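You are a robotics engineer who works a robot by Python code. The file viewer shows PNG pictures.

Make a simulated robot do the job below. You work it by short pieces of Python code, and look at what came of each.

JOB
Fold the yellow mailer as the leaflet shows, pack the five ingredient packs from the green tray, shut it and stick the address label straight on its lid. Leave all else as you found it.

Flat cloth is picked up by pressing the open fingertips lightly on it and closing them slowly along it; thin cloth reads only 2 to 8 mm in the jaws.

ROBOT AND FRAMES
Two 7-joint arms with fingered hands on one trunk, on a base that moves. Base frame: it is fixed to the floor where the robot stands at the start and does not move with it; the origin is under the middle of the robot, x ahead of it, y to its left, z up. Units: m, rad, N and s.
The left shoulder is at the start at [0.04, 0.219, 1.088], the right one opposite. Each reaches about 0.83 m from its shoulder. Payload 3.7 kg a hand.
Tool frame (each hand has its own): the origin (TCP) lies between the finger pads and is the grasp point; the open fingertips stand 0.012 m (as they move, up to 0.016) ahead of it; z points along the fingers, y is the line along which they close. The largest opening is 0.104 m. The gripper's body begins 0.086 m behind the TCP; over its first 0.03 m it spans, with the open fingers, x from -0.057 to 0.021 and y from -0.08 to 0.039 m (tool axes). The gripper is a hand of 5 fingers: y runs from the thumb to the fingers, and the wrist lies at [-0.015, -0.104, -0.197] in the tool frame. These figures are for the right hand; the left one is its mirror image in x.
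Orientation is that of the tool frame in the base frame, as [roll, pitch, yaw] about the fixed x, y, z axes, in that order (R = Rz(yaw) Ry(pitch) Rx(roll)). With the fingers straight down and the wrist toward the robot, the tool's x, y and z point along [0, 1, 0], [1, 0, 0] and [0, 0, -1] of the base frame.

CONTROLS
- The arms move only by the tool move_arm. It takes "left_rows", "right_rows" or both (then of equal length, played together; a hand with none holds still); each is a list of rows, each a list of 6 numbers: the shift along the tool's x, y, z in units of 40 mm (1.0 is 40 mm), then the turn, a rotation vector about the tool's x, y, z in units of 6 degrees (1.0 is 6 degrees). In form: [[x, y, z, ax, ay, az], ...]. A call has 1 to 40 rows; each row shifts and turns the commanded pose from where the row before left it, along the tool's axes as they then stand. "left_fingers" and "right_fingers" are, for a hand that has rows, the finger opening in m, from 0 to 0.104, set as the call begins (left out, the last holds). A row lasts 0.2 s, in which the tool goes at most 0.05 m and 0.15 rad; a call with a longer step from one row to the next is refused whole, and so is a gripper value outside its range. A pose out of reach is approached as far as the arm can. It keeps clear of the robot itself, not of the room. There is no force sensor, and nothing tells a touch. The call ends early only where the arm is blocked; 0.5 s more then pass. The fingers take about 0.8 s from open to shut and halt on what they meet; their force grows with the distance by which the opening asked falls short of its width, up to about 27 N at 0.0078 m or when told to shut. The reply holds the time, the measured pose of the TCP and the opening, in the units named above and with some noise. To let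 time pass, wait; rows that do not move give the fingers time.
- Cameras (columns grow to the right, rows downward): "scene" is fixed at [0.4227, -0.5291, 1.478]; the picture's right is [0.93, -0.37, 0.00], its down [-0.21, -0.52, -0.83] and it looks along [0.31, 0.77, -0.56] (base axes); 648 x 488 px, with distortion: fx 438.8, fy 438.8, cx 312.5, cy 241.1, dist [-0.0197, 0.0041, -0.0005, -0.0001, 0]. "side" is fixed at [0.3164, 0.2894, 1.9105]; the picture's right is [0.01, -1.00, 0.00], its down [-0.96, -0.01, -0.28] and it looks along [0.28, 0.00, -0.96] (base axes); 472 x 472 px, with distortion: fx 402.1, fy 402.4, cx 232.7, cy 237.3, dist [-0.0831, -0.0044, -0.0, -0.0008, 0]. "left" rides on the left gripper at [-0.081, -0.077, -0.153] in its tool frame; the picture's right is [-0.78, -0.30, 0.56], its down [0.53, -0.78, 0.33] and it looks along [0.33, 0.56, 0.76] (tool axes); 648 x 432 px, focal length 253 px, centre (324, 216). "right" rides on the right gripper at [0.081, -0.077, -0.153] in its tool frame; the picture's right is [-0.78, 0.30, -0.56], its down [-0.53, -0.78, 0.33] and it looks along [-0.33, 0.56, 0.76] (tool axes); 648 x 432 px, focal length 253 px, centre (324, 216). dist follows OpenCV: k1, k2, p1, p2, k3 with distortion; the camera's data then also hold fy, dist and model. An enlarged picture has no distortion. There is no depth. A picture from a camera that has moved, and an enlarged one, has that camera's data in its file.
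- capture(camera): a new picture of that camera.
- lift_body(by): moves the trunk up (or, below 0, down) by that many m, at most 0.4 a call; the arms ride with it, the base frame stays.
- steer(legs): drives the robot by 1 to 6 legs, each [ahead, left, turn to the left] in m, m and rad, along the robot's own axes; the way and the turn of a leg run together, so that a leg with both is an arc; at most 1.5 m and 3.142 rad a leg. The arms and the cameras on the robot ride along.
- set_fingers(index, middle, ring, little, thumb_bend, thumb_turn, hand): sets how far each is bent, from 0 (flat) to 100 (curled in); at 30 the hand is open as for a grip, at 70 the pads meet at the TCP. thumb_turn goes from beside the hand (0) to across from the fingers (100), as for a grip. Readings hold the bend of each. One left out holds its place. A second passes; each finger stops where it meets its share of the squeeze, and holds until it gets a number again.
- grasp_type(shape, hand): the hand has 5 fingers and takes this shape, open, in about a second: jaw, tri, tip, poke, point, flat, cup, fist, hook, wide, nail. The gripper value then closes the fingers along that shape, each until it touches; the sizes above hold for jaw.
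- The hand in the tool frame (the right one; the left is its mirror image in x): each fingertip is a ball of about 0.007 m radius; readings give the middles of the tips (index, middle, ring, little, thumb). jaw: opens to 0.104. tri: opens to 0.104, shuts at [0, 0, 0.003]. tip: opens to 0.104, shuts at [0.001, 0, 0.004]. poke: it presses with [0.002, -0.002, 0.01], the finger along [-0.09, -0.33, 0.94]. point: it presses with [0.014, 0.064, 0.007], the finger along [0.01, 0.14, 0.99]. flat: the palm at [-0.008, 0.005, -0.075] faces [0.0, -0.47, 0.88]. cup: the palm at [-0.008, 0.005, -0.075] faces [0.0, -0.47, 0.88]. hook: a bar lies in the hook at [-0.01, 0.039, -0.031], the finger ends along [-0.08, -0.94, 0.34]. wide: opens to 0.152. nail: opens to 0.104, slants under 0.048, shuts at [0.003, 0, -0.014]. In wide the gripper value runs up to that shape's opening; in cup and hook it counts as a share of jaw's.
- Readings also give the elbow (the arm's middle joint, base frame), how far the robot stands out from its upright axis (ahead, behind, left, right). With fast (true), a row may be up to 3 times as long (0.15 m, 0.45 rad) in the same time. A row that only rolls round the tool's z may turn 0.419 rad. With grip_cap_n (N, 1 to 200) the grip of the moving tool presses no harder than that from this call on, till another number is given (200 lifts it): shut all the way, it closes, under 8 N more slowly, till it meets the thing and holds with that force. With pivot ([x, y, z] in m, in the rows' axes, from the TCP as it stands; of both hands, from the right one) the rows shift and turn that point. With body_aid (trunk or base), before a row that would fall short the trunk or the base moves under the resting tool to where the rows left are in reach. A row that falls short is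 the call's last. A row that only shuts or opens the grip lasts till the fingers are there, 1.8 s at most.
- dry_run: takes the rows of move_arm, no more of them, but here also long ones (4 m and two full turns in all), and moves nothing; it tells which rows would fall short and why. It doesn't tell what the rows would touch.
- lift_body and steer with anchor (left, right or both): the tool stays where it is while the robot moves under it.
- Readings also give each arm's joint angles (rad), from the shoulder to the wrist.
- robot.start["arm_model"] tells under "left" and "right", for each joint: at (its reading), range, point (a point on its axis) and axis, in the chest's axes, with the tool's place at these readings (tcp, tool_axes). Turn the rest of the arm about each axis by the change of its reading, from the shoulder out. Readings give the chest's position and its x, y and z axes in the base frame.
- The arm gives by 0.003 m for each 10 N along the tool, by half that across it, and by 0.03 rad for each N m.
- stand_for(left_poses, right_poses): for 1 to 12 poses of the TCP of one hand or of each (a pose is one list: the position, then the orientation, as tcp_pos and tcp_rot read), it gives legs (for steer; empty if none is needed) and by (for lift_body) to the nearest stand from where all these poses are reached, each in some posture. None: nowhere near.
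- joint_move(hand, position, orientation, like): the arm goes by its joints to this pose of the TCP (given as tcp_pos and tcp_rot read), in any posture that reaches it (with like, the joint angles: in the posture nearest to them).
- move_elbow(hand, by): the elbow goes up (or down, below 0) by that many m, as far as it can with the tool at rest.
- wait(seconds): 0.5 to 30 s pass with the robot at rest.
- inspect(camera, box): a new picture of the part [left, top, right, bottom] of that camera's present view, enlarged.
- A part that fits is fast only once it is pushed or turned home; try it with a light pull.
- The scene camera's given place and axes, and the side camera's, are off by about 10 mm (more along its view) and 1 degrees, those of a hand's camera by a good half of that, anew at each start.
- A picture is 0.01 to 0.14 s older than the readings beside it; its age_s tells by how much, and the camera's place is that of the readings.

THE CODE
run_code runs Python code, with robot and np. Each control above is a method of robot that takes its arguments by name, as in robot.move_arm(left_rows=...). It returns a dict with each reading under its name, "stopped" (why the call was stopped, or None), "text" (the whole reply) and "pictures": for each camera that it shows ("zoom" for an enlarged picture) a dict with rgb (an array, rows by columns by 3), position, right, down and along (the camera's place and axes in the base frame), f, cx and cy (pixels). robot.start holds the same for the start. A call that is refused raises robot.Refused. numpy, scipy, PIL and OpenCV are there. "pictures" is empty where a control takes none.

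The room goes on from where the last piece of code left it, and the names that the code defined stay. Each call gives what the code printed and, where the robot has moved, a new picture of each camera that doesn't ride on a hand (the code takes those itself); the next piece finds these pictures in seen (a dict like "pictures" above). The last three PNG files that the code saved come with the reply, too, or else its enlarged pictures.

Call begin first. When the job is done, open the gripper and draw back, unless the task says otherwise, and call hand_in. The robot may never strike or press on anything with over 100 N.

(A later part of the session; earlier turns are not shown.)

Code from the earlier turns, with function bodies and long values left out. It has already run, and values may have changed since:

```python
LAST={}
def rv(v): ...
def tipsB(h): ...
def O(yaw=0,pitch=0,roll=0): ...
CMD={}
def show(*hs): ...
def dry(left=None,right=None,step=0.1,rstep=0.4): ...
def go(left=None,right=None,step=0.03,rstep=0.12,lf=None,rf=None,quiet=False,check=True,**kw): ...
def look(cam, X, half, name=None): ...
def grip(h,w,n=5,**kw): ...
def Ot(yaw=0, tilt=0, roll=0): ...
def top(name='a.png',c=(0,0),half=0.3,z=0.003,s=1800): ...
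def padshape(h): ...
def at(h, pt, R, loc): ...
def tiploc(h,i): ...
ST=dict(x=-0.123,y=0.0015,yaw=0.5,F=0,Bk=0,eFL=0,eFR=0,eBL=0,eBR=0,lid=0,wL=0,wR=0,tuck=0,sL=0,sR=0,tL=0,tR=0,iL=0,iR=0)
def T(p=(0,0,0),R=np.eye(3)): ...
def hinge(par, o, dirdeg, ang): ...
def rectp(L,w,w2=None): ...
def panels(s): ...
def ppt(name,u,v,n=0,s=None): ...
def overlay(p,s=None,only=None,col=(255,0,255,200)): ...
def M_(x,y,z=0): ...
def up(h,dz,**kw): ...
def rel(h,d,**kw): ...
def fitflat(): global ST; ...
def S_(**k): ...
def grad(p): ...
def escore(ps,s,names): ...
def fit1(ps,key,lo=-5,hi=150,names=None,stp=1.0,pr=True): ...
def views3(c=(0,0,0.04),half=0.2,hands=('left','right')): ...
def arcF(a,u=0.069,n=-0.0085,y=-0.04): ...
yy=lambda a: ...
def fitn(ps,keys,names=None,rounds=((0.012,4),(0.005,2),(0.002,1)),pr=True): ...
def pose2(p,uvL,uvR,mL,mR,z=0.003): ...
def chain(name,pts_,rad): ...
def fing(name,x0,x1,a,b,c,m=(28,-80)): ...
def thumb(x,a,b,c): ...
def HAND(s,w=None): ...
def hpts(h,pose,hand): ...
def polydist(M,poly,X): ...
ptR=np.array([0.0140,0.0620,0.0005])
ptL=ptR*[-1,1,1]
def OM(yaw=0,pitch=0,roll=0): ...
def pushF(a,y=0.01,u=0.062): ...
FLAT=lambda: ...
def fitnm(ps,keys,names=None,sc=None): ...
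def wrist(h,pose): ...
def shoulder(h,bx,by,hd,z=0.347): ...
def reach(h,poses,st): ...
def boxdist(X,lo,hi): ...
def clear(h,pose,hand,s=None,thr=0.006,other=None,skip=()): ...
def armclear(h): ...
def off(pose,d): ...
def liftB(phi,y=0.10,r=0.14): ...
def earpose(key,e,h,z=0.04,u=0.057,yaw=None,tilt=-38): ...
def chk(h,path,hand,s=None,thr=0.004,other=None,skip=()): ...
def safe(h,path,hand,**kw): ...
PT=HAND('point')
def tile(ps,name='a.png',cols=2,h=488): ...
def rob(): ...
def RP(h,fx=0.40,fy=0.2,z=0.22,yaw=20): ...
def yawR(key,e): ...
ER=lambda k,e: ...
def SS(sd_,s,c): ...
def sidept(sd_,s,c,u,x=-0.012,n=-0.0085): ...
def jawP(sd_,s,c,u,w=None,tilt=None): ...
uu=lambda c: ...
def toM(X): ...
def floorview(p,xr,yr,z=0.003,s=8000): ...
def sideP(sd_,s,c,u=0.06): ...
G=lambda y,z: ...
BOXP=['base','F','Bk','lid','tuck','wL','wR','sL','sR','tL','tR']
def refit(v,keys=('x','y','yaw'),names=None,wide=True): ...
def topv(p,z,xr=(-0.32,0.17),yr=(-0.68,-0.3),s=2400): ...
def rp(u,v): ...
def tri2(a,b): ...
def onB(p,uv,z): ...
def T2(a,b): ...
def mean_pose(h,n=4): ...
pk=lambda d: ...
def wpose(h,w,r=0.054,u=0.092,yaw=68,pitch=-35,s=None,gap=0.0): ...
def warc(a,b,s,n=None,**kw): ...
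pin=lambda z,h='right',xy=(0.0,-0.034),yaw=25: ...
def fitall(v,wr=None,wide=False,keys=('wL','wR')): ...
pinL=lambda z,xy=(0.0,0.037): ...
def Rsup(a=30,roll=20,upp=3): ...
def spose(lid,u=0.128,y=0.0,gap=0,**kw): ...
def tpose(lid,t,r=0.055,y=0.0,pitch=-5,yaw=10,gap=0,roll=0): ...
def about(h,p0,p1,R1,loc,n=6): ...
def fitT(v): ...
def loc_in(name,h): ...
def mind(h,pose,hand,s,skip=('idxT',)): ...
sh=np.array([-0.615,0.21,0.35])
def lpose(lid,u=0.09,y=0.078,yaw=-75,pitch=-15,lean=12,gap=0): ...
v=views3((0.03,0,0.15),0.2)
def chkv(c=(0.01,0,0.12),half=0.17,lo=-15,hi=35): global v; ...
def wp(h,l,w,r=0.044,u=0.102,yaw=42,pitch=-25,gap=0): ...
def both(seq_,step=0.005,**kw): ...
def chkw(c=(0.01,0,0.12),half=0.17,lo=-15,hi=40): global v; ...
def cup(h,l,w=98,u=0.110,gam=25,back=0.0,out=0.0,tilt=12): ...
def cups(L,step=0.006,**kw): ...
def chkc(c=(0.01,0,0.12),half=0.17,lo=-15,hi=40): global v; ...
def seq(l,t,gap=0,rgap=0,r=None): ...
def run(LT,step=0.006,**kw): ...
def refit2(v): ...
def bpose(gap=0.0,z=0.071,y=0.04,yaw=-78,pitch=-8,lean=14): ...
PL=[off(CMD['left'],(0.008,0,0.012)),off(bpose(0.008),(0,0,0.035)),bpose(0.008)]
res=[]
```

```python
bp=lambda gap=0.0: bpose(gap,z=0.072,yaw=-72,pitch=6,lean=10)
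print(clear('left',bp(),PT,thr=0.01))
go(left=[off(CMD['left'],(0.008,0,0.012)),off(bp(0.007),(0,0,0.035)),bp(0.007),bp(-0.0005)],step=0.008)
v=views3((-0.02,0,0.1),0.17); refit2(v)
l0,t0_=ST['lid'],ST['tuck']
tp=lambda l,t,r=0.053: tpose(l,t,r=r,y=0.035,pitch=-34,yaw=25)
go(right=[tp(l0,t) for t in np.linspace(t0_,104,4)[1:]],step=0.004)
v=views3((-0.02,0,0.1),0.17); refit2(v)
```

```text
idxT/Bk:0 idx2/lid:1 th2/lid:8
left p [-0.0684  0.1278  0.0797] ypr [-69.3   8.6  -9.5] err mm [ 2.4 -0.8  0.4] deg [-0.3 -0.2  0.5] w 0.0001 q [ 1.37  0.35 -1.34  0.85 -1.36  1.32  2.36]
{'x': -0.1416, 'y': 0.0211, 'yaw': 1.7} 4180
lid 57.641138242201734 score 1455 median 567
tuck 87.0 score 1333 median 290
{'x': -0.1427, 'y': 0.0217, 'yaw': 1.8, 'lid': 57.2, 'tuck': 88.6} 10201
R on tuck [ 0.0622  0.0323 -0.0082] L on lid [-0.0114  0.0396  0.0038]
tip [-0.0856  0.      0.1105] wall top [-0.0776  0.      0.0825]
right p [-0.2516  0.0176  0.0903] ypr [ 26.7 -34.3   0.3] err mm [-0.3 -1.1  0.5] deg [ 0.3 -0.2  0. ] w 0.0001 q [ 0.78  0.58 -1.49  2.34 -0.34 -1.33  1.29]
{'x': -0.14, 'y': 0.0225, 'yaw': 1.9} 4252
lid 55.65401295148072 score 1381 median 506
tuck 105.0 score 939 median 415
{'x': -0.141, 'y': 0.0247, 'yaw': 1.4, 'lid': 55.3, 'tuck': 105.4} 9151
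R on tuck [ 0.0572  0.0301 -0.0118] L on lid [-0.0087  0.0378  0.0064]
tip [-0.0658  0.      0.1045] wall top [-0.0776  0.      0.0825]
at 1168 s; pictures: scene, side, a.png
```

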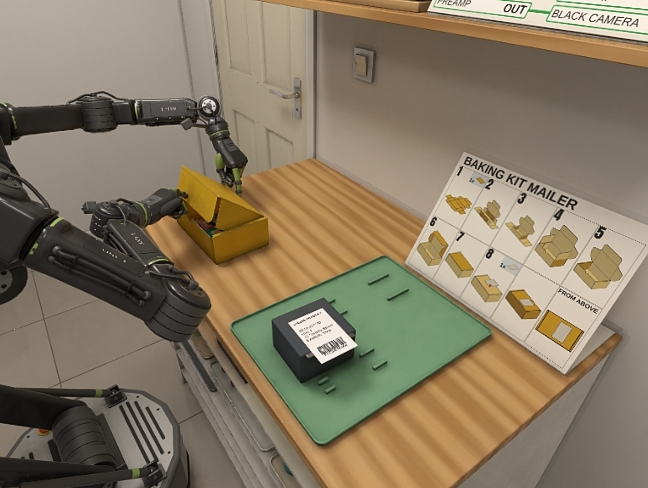

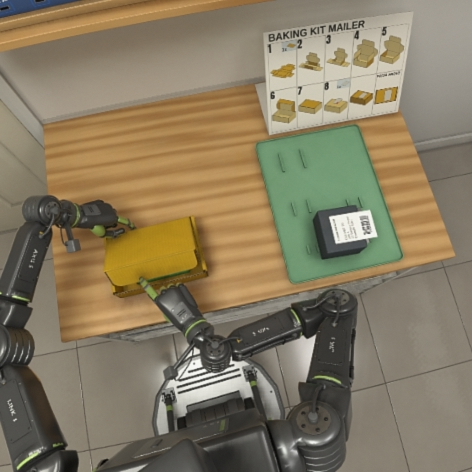

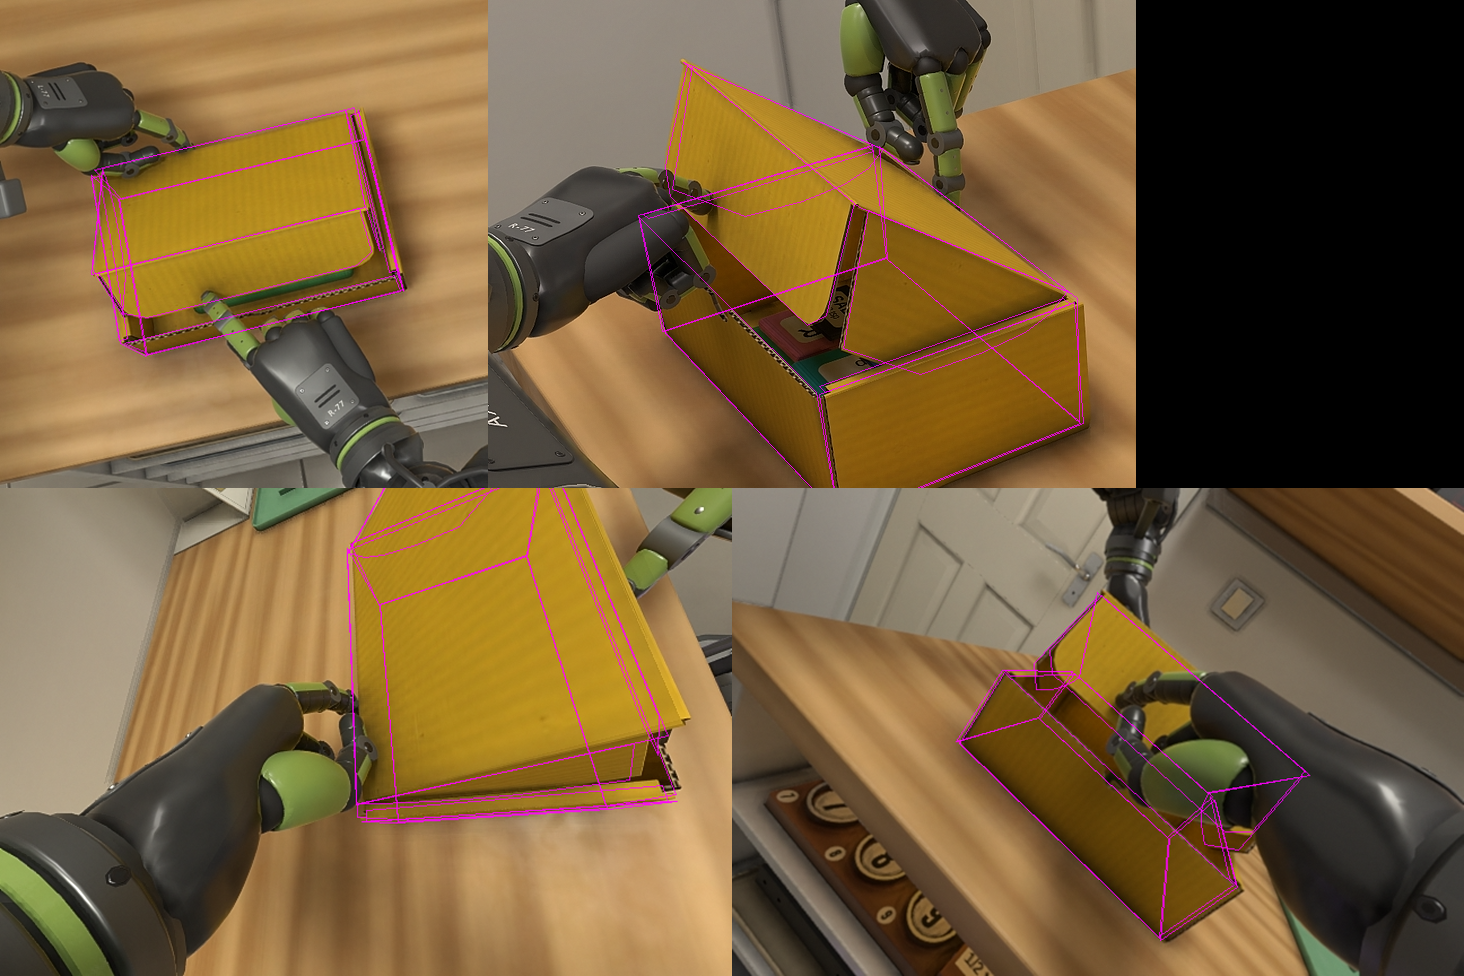

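```python
ST.update(y=0.0228,yaw=1.7)
tipR=CMD['right'][0]+CMD['right'][1]@ptR; hp=ppt('lid',0,0); ax=M_(0,1,0)-M_(0,0,0)
def swing(deg,n=4):
    return [at('right',hp+rv(-ax*np.radians(a))@(tipR-hp),CMD['right'][1],ptR) for a in np.linspace(deg[0],deg[1],n+1)[1:]]
print(toM(swing((0,7))[-1][0]+CMD['right'][1]@ptR),toM(tipR))
go(right=swing((0,7)),step=0.004)
v=views3((-0.02,0,0.1),0.17); refit2(v)
```

```text
[-0.0735  0.0338  0.1055] [-0.0695  0.0338  0.1241]
right p [-0.2544  0.0191  0.0714] ypr [ 26.8 -34.1   0.1] err mm [0.9 0.6 0.2] deg [ 0.1 -0.1 -0. ] w 0.096 q [ 0.74  0.58 -1.51  2.31 -0.4  -1.29  1.31]
{'x': -0.141, 'y': 0.0218, 'yaw': 1.9} 4144
lid 58.82591143488883 score 1435 median 505
tuck 107.0 score 813 median 492
{'x': -0.1439, 'y': 0.0242, 'yaw': 1.8, 'lid': 57.8, 'tuck': 109.3} 9805
R on tuck [ 0.0683  0.0333 -0.0097] L on lid [-0.0108  0.038   0.0053]
tip [-0.0618  0.      0.0967] wall top [-0.0776  0.      0.0825]
at 1171 s; pictures: scene, side, a.png
```

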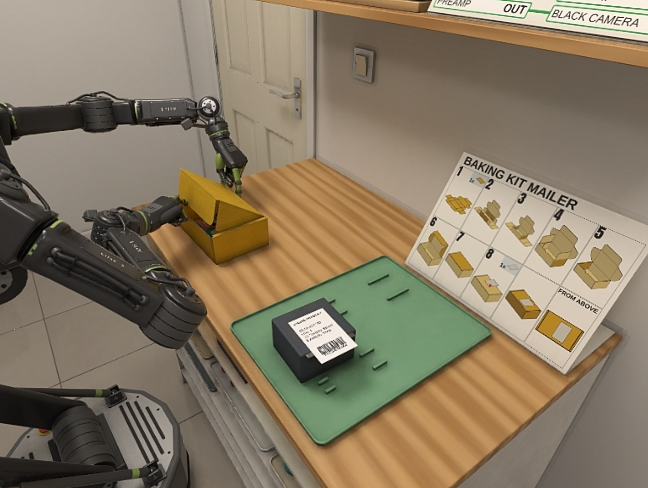

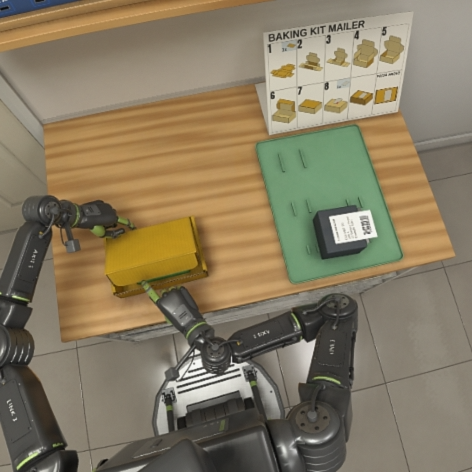

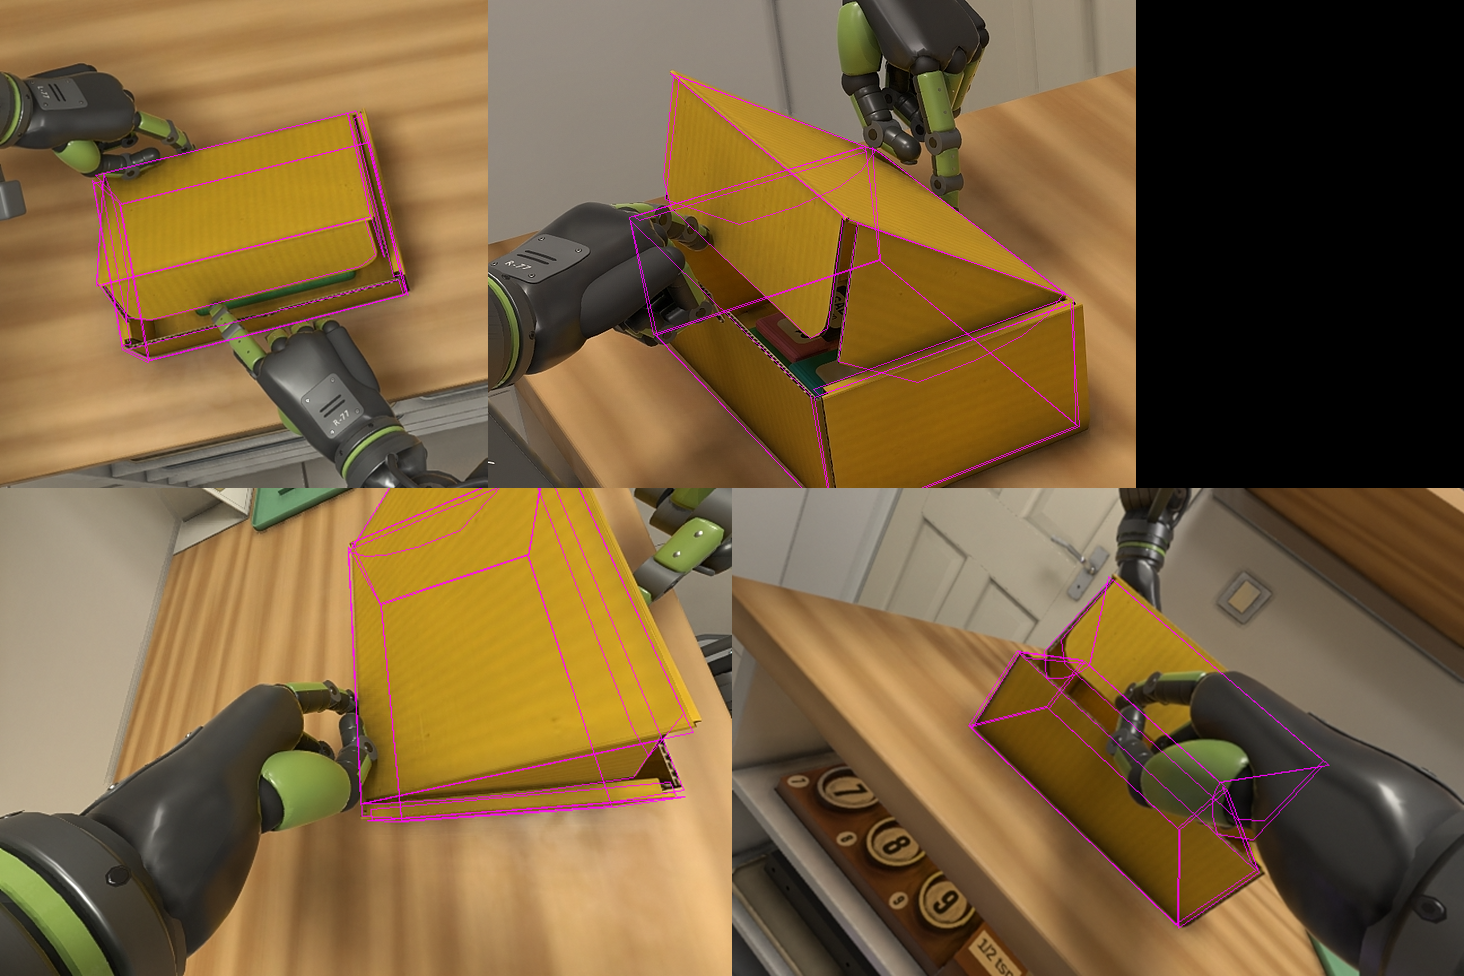

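```python
ST.update(x=-0.141,y=0.0218,yaw=1.9)
best=max((escore(v,S_(Bk=b,lid=l-b+86.8,tuck=t),['lid','tuck','wL','wR']),b,l,t) for b in(86.8,88,89,90,91) for l in np.arange(55,62,0.5) for t in range(102,113,1))
print(best); ST.update(Bk=best[1],lid=best[2]-best[1]+86.8,tuck=best[3])
print('R on tuck',loc_in('tuck','right'),'L on Bk',loc_in('Bk','left'),'tip',toM(ppt('tuck',0.075,0)).round(4))
tipL=CMD['left'][0]+CMD['left'][1]@ptL
def lrot(yaw,pitch,lean): return at('left',tipL,rv([0,0,np.radians(3.5)])@rv([0,np.radians(lean),0])@O(yaw,pitch),ptL)
def lid_for(p):
    n,X,r=hpts('left',p,PT); m=np.array([not x.startswith('idx') for x in n])
    for l in np.arange(50,95,0.5):
        M,poly=panels(S_(lid=l))['lid']; loc=(np.linalg.inv(M)@np.c_[X,np.ones(len(X))].T).T
        ins=m&(loc[:,0]>0)&(abs(loc[:,1])<0.112); d=np.where(ins,-loc[:,2]-r-0.0015,1); i=np.argmin(d)
        if d[i]>0: return l+ST['Bk']-86.8,n[i],loc[i,:2].round(3)
for a in[(-72,6,10),(-62,6,10),(-55,6,10),(-48,6,10),(-42,6,10),(-35,6,10),(-42,3,8),(-35,3,8),(-30,0,8)]:
    p=lrot(*a); print(a,lid_for(p),clear('left',p,PT,S_(lid=70,tuck=104),thr=0.003,other=(CMD['right'],PT)))
```

```text
(np.float32(4146.2964), 91, np.float64(56.5), 110)
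R on tuck [ 0.0707  0.0359 -0.0071] L on Bk [ 0.0701  0.0403 -0.0086] tip [-0.0664 -0.      0.0997]
(-72, 6, 10) (np.float64(54.2), 'th2', array([0.026, 0.087])) idxT/Bk:-3 idx2/lid:-1
(-62, 6, 10) (np.float64(54.2), 'th2', array([0.032, 0.083])) idxT/Bk:-3 idx2/lid:-2
(-55, 6, 10) (np.float64(57.2), 'th2', array([0.036, 0.079])) idxT/Bk:-3 idx2/lid:-2
(-48, 6, 10) (np.float64(60.2), 'th2', array([0.039, 0.074])) idxT/Bk:-3 idx2/lid:-2
(-42, 6, 10) (np.float64(61.7), 'th2', array([0.042, 0.07 ])) idxT/Bk:-3 idx2/lid:-2
(-35, 6, 10) (np.float64(63.2), 'th2', array([0.045, 0.065])) idxT/Bk:-3 idx2/lid:-2
(-42, 3, 8) (np.float64(68.2), 'th2', array([0.042, 0.071])) idx2/lid:-3 idxT/Bk:-3
(-35, 3, 8) (np.float64(69.2), 'th2', array([0.045, 0.066])) idx2/Bk:-3 idx2/lid:-3
(-30, 0, 8) (np.float64(73.7), 'th2', array([0.047, 0.062])) idx2/Bk:-4 idx2/lid:-4 th2/lid:1
at 1171 s; pictures: none, as the robot has not moved
```

```python
go(left=[lrot(-64,6,10),lrot(-57,5.5,9.5),lrot(-50,5,9)],step=0.004,rstep=0.03)
def chk3():
    global v
    v=views3((-0.03,0,0.1),0.17); refit(v,names=['base','F','sL','sR','tL','tR'],wide=False)
    l_=ST['lid']+ST['Bk']-86.8
    best=max((escore(v,S_(Bk=b,lid=l-b+86.8,tuck=t),['lid','tuck','wL','wR']),b,l,t) for b in(87,89,91) for l in np.arange(l_-3,l_+14,1) for t in range(94,114,2))
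    print(best); ST.update(Bk=best[1],lid=best[2]-best[1]+86.8,tuck=best[3])
    print('R on tuck',loc_in('tuck','right'),'L on Bk',loc_in('Bk','left'),'tip',toM(ppt('tuck',0.075,0)).round(4))
    tile([overlay(v[0],only=BOXP),overlay(v[1],only=BOXP),look('scene',M_(-0.07,-0.08,0.09),0.045),look('right',M_(-0.07,0.07,0.09),0.05)],'a.png')
chk3()
```

```text
left p [-0.0902  0.1198  0.0841] ypr [-47.3  10.2  -7. ] err mm [ 3.5 -0.8  2.3] deg [-0.4 -0.3  0.2] w 0.096 q [ 1.38  0.52 -1.42  1.27 -1.57  1.12  3.01]
{'x': -0.1432, 'y': 0.021, 'yaw': 1.8} 3845
(np.float32(4077.8247), 91, np.float64(56.500000000000014), 112)
R on tuck [ 0.0698  0.037  -0.0075] L on Bk [ 0.0735  0.0408 -0.0099] tip [-0.0639 -0.      0.099 ]
at 1174 s; pictures: scene, side, a.png
```

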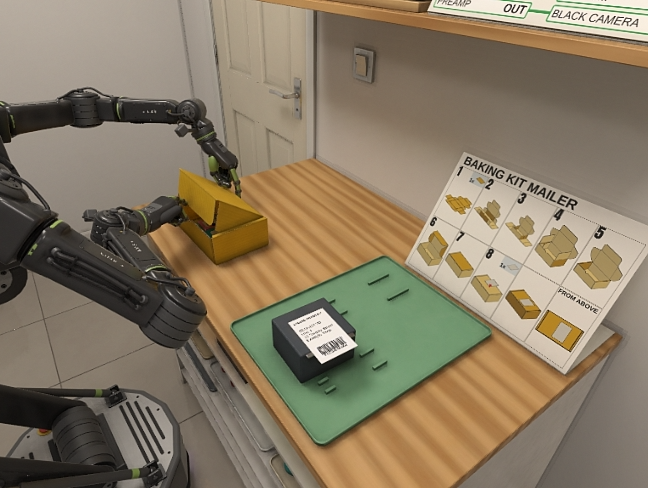

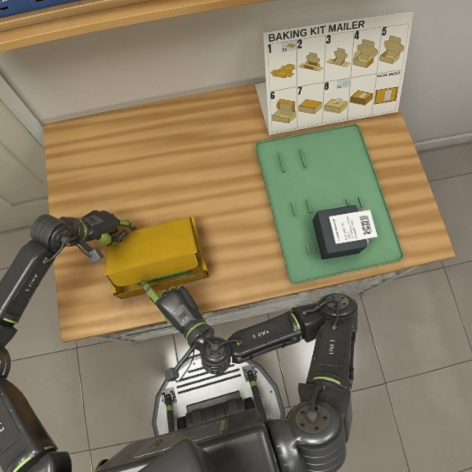

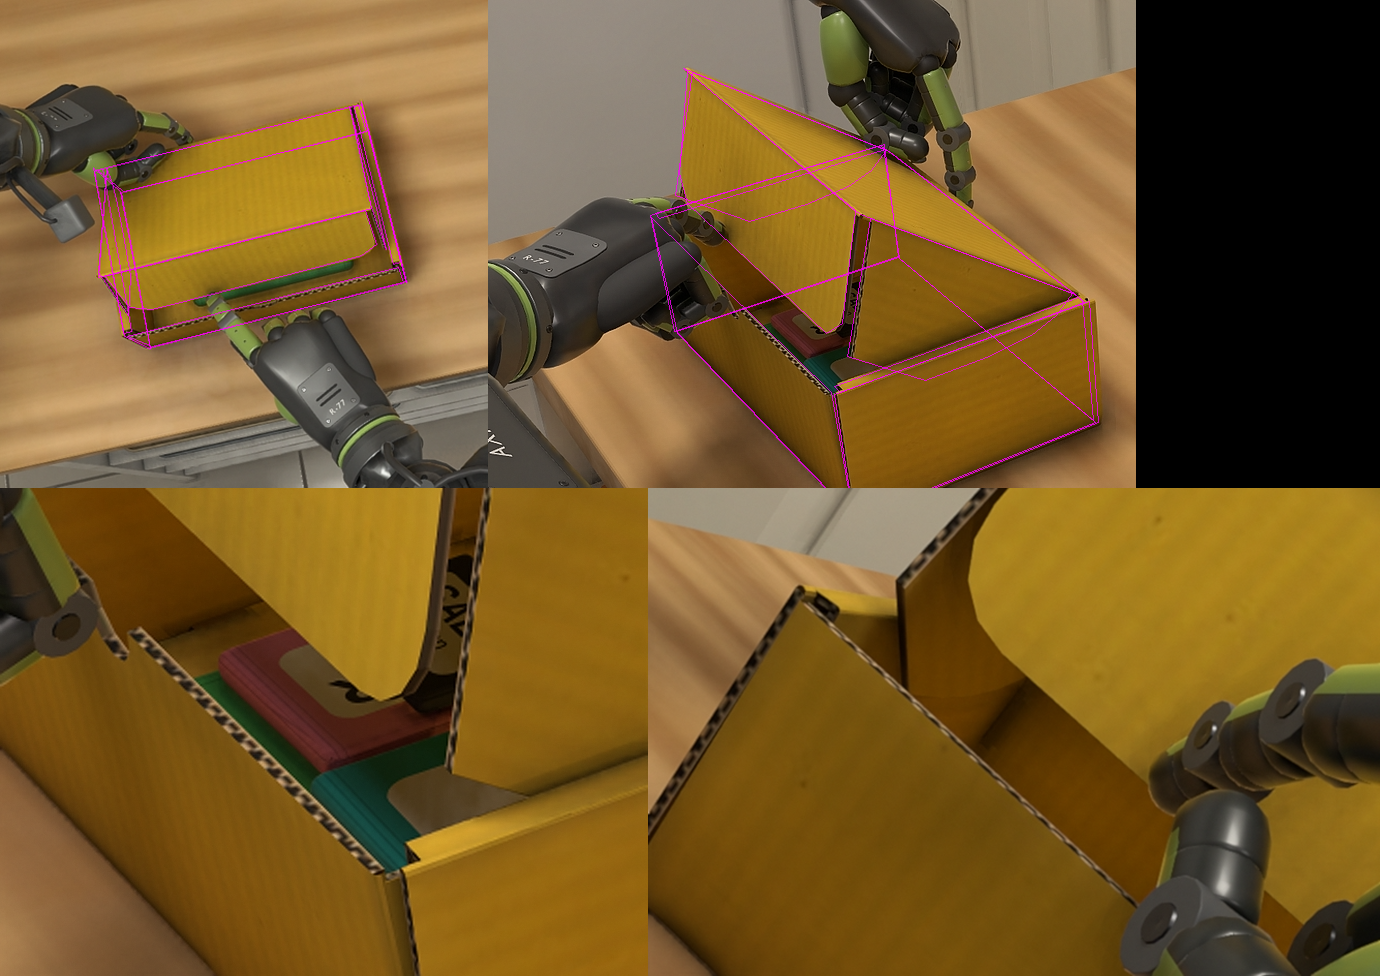

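```python
print(lid_for(lrot(-50,-1,7)),lid_for(lrot(-50,-5,6)))
go(left=[lrot(-50,2,8),lrot(-50,-1,7)],right=[off(CMD['right'],(-0.0015,0,0)),off(CMD['right'],(-0.003,0,0))],step=0.002,rstep=0.02)
print(np.round(LAST['left_fingertips'],4)[[0,4]],LAST['left_bend'])
chk3()
```

```text
(np.float64(72.2), 'th2', array([0.036, 0.079])) (np.float64(80.2), 'th2', array([0.035, 0.081]))
left p [-0.0921  0.1175  0.0798] ypr [-46.3   3.1  -5.6] err mm [ 2.9 -3.1  5.4] deg [-0.4 -0.1  0.3] w 0.096 q [ 1.17  0.57 -1.15  1.4  -1.78  1.12  3.02]
right p [-0.2598  0.0204  0.07  ] ypr [ 26.8 -33.8   0. ] err mm [-1.6  2.  -1.2] deg [-0.1  0.1 -0. ] w 0.096 q [ 0.75  0.58 -1.52  2.31 -0.4  -1.3   1.32]
[[-0.0143  0.0629  0.0006]
 [-0.0182  0.0313 -0.0276]] [29.0, 100.0, 100.0, 100.0, 98.0, 87.0]
{'x': -0.1449, 'y': 0.0205, 'yaw': 2.1} 4182
(np.float32(3853.1658), 91, np.float64(61.500000000000014), 110)
R on tuck [ 0.0597  0.0389 -0.0091] L on Bk [ 0.0755  0.0386 -0.0127] tip [-0.0674  0.      0.0873]
at 1176 s; pictures: scene, side, a.png
```

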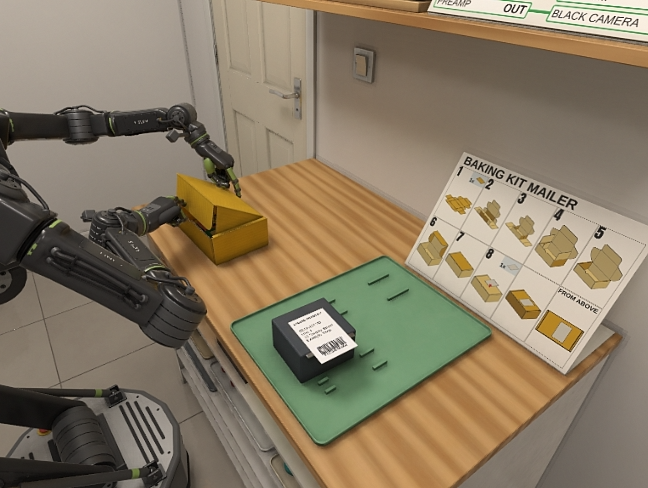

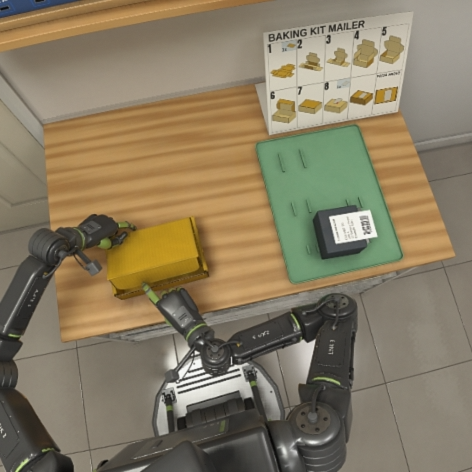

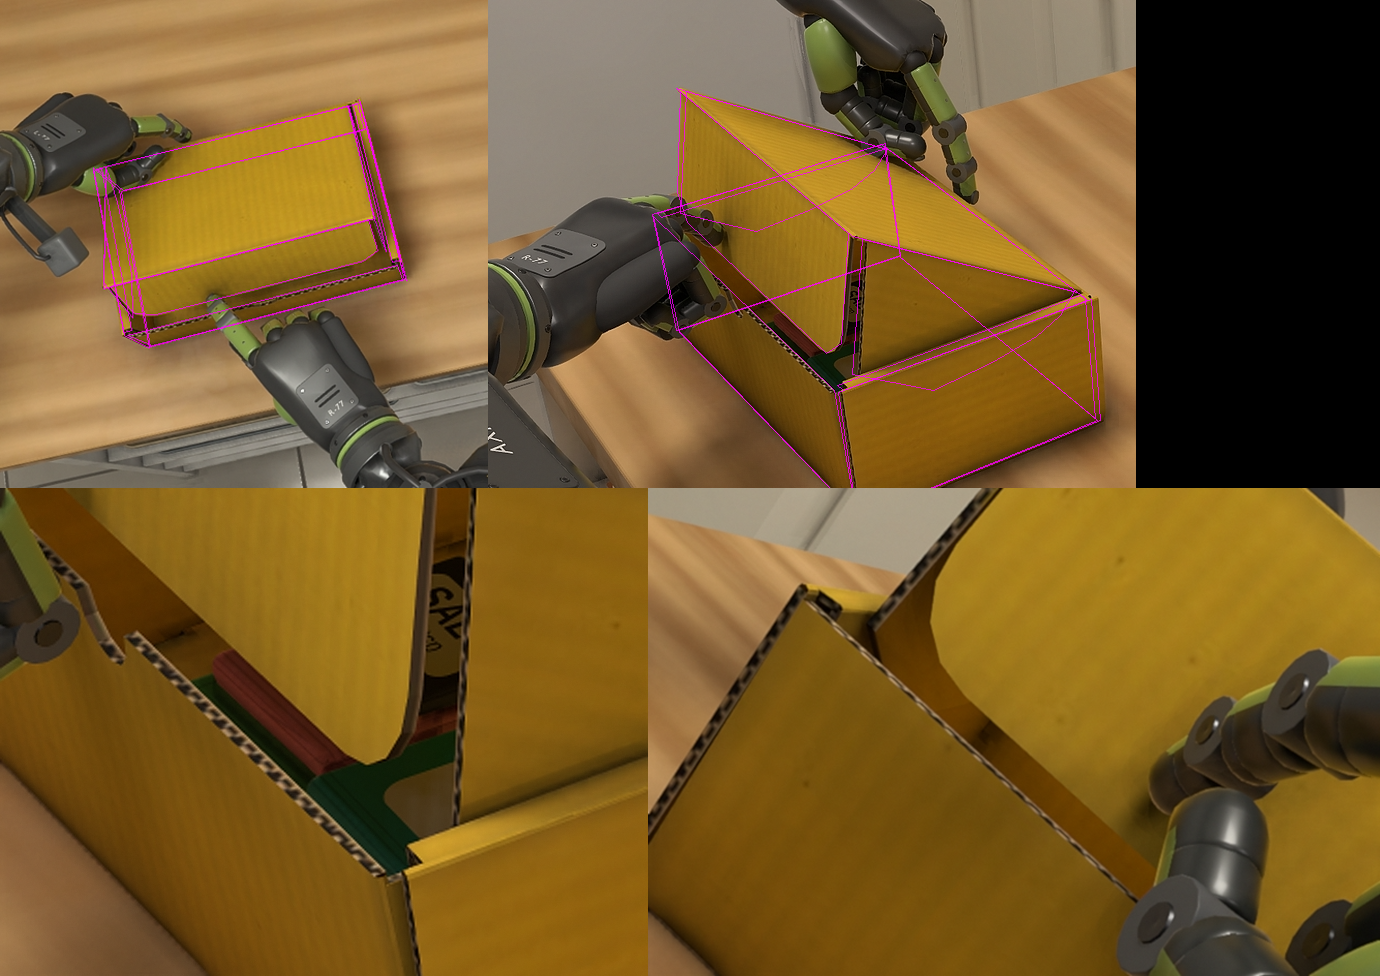

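```python
go(left=off(CMD['left'],(0,0,-0.0045)),right=off(CMD['right'],(-0.001,0,-0.008)),step=0.0015)
print(toM(tipsB('right')).round(4)[[0,4]])
chk3()
```

```text
left p [-0.0927  0.1185  0.0778] ypr [-46.3   3.   -5.5] err mm [ 2.2 -2.2  7.9] deg [-0.4 -0.3  0.3] w 0.096 q [ 1.17  0.57 -1.15  1.4  -1.78  1.12  3.02]
right p [-0.2593  0.0178  0.0631] ypr [ 26.8 -33.8   0.1] err mm [ 0.  -0.6 -0.1] deg [-0.   0.2  0. ] w 0.0001 q [ 0.73  0.58 -1.53  2.3  -0.42 -1.29  1.33]
[[-0.0728  0.0358  0.0981]
 [-0.112   0.0227  0.1029]]
{'x': -0.1438, 'y': 0.0207, 'yaw': 2.5} 4311
(np.float32(3326.7415), 91, np.float64(66.50000000000001), 110)
R on tuck [ 0.0528  0.0362 -0.009 ] L on Bk [ 0.0736  0.0387 -0.0113] tip [-0.0673 -0.      0.0749]
at 1178 s; pictures: scene, side, a.png
```

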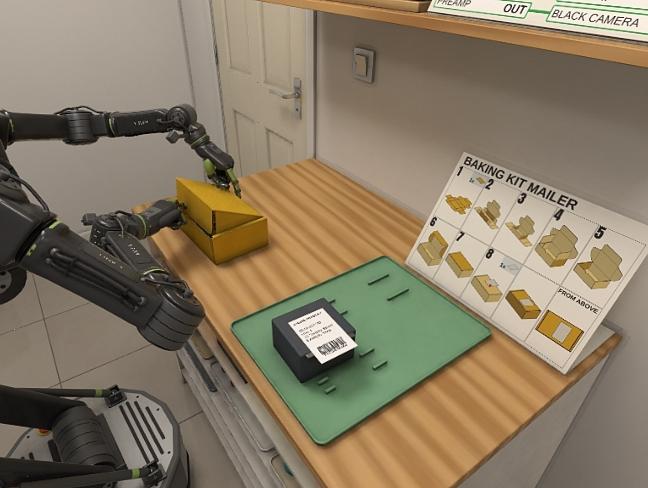

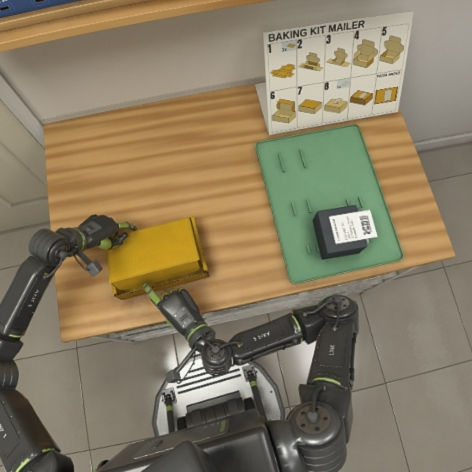

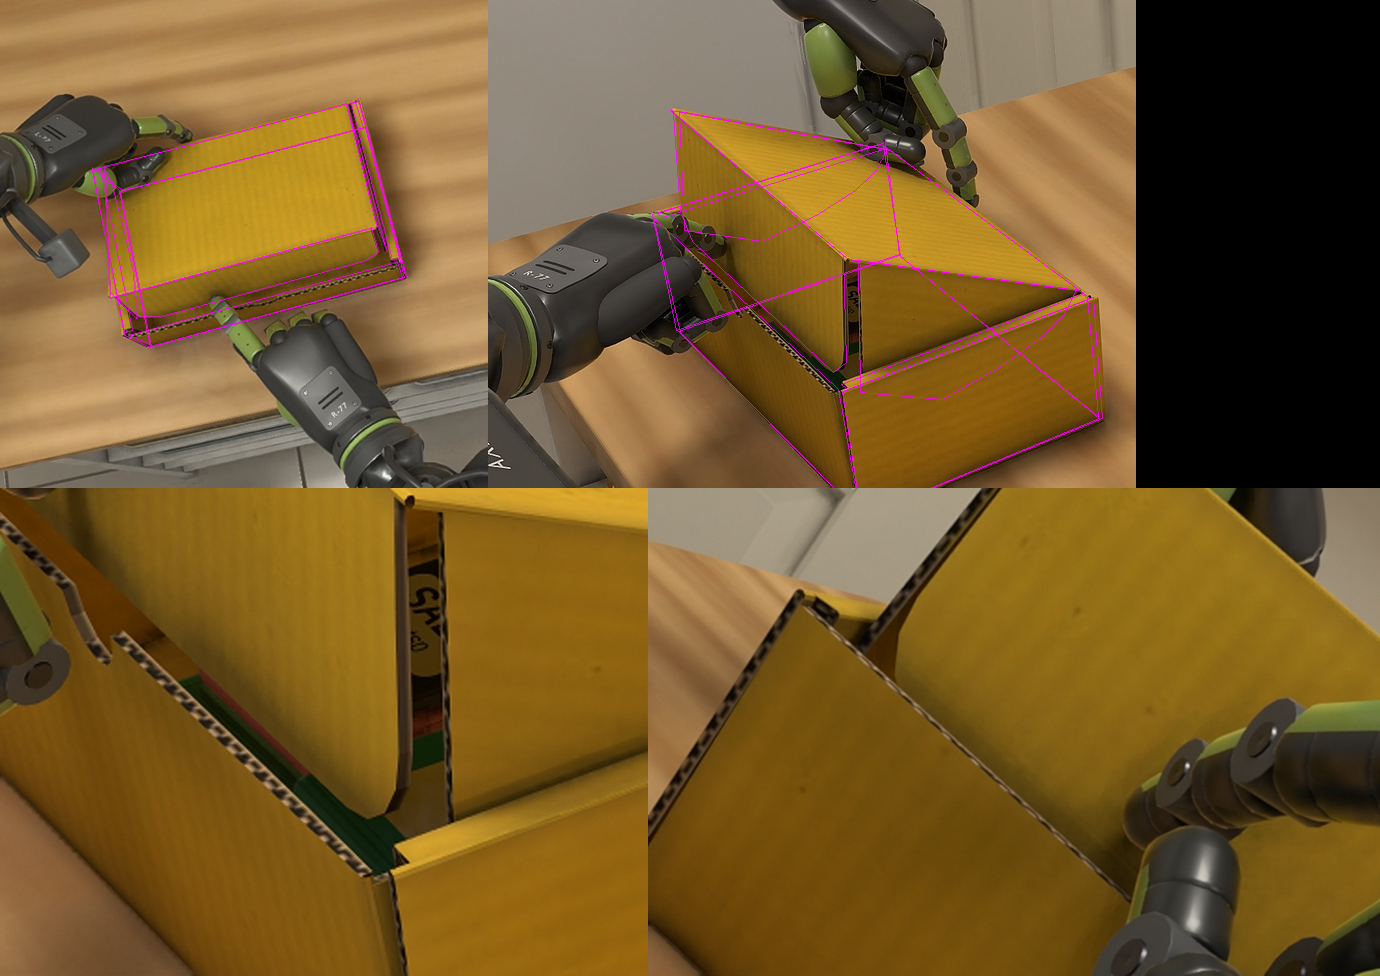

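```python
go(right=[off(CMD['right'],(-0.010,0,0.001)),off(CMD['right'],(-0.022,0,0.008))],step=0.003)
show('left')
chk3()
```

```text
right p [-0.2806  0.0183  0.0721] ypr [ 26.6 -33.9   0.1] err mm [0.6 0.9 0.9] deg [ 0.1  0.1 -0.2] w 0.0001 q [ 0.7   0.57 -1.54  2.36 -0.45 -1.36  1.3 ]
left p [-0.0925  0.1177  0.0765] ypr [-46.5   3.   -5.5] err mm [ 2.4 -3.   6.6] deg [-0.5 -0.2  0.1] w 0.096 q [ 1.16  0.57 -1.15  1.4  -1.78  1.12  3.02]
{'x': -0.143, 'y': 0.0213, 'yaw': 2.5} 4570
(np.float32(3844.3984), 91, np.float64(68.50000000000001), 102)
R on tuck [ 0.0441  0.036  -0.0255] L on Bk [ 0.0723  0.0373 -0.0103] tip [-0.0773 -0.      0.0716]
at 1180 s; pictures: scene, side, a.png
```

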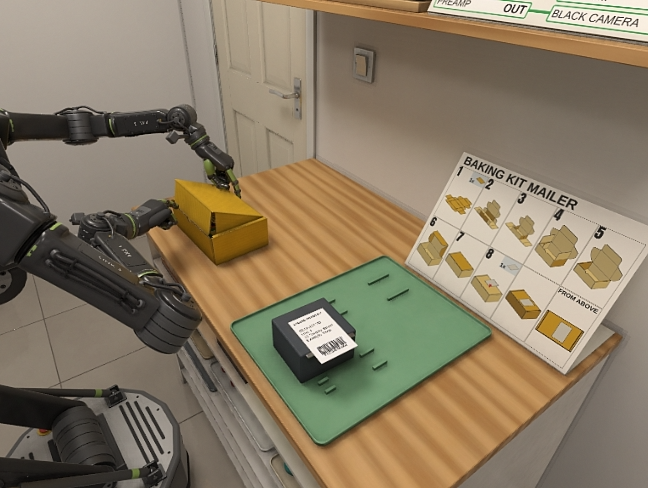

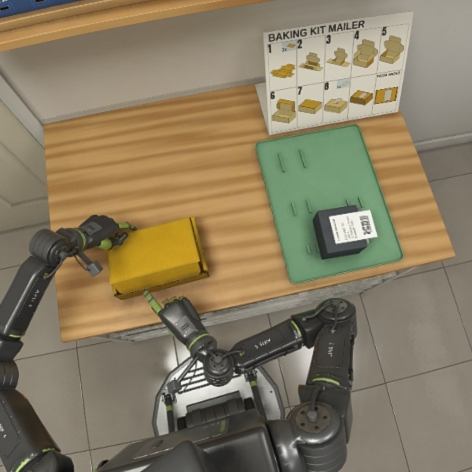

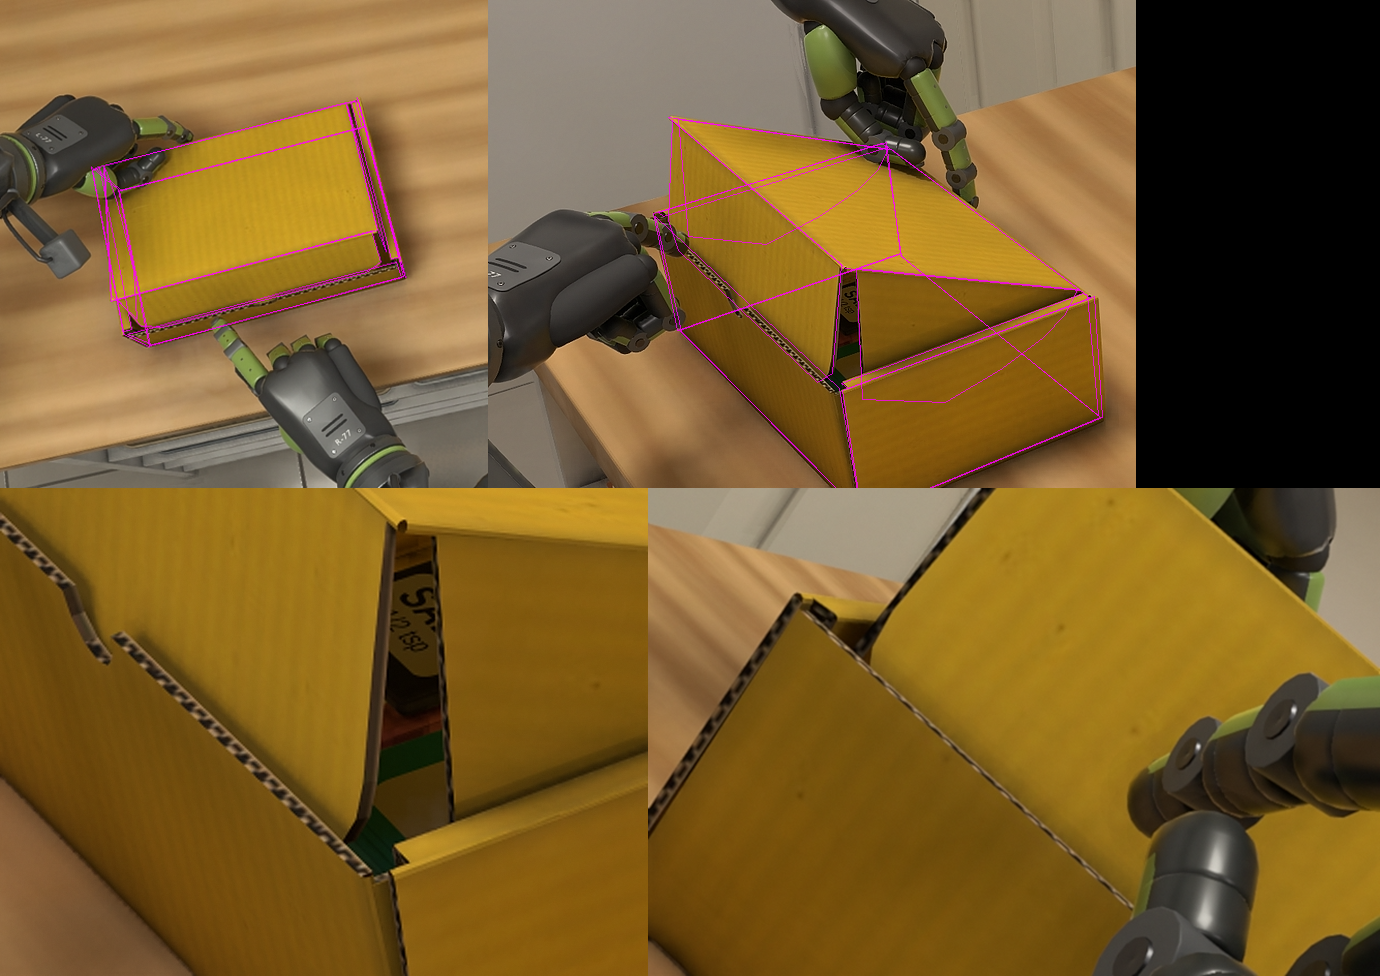

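```python
def rl(l_eq,u=0.122,y=-0.005,gap=0,pitch=-12,yaw=30): 
    return at('right',ppt('lid',u,y,-0.0085-gap,S_(lid=l_eq-ST['Bk']+86.8)),OM(yaw,pitch),ptR)
P=[off(CMD['right'],(-0.005,0,0.04)),off(rl(68,gap=0.03),(-0.03,0,0)),rl(68,gap=0.008)]
safe('right',P,PT,other=(CMD['left'],PT),step=0.015)
go(right=[rl(l) for l in(69,73,77)],step=0.004)
go(left=off(CMD['left'],(0.003,0,0.012)),right=rl(82),step=0.003)
chk3()
```

```text
right p [-0.2155 -0.0282  0.1358] ypr [ 32.1 -12.2   0.2] err mm [-0.2  1.2 -1.2] deg [ 0.3 -0.1 -0.3] w 0.0001 q [ 1.06  0.68 -1.19  2.27  0.6  -1.34  0.95]
right p [-0.2257 -0.0292  0.1122] ypr [ 32.  -12.4   0.1] err mm [ 1.   0.6 -0.1] deg [ 0.3 -0.3 -0.4] w 0.0001 q [ 1.01  0.69 -1.24  2.3   0.5  -1.31  0.99]
left p [-0.0908  0.1196  0.0828] ypr [-46.4   3.5  -5.3] err mm [ 1.1 -1.2  0.9] deg [ 0.1 -0.1  0.2] w 0.096 q [ 1.18  0.57 -1.14  1.4  -1.78  1.13  3.02]
right p [-0.2298 -0.0291  0.1022] ypr [ 32.  -12.5   0.1] err mm [0.2 0.9 0.1] deg [ 0.3 -0.4 -0.4] w 0.0001 q [ 0.98  0.7  -1.25  2.3   0.47 -1.3   1.  ]
{'x': -0.1442, 'y': 0.0214, 'yaw': 2.5} 4883
(np.float32(2830.8745), 91, np.float64(80.50000000000001), 102)
R on tuck [-0.0005 -0.0049  0.0288] L on Bk [ 0.0779  0.039  -0.0134] tip [-0.0717  0.      0.0403]
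at 1187 s; pictures: scene, side, a.png
```

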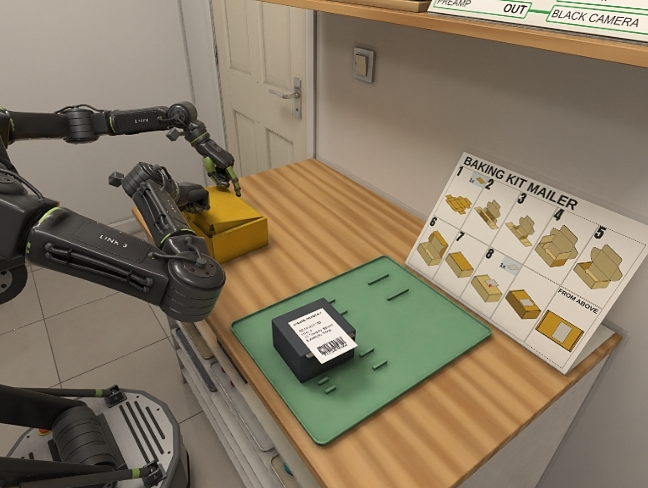

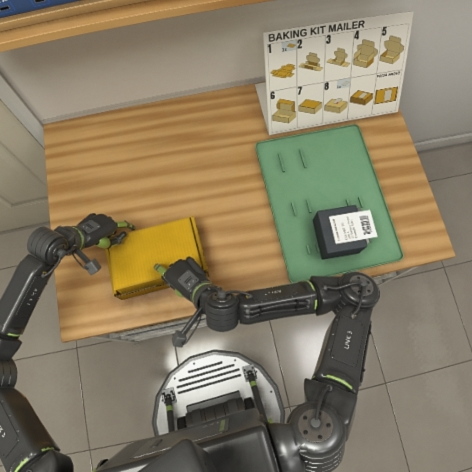

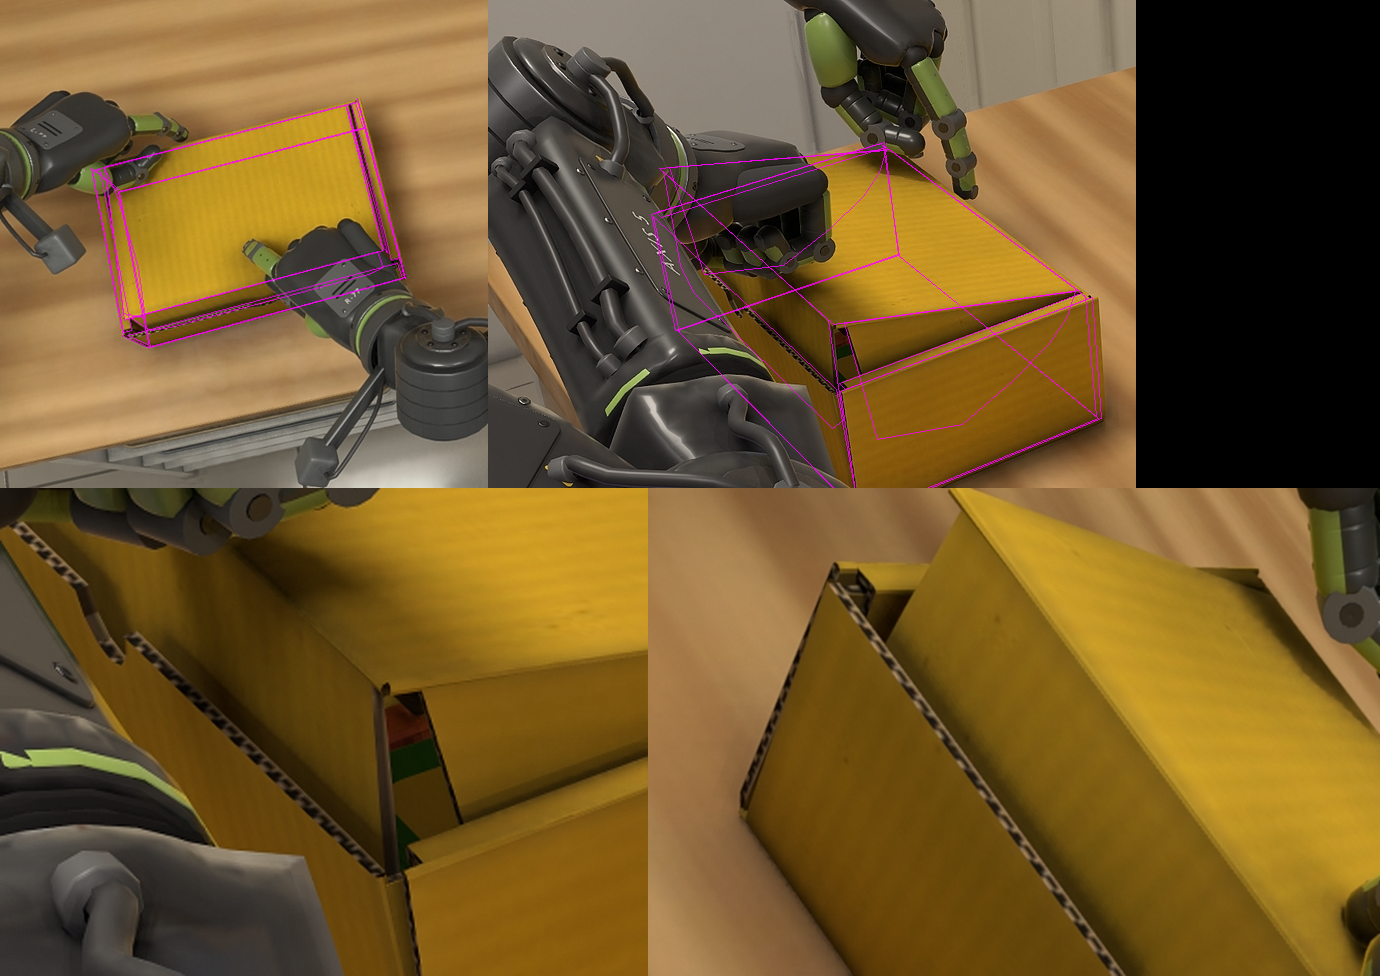

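```python
go(left=[off(CMD['left'],(0.005,0.01,0.03)),off(CMD['left'],(0.0,0.10,0.06))],step=0.015)
go(right=[rl(l,pitch=-8) for l in(85,89,92,94)],step=0.003)
print(toM(tipsB('right')).round(4)[[0,4]])
v=views3((-0.0,0,0.07),0.15)
tile([v[0],v[1],v[2],v[3]],'a.png')
```

```text
left p [-0.0953  0.2213  0.1439] ypr [-46.4   3.5  -5.3] err mm [1.  0.6 2. ] deg [ 0.1 -0.1  0.2] w 0.096 q [ 1.24  0.75 -1.04  1.39 -1.61  1.28  2.84]
right p [-0.2357 -0.0289  0.0817] ypr [32.4 -8.3 -0.2] err mm [0.1 1.5 0.6] deg [-0.  -0.4 -0.1] w 0.096 q [ 0.97  0.67 -1.28  2.26  0.5  -1.31  0.97]
[[-0.0473 -0.0032  0.0906]
 [-0.0792 -0.0168  0.1128]]
at 1192 s; pictures: scene, side, a.png
```

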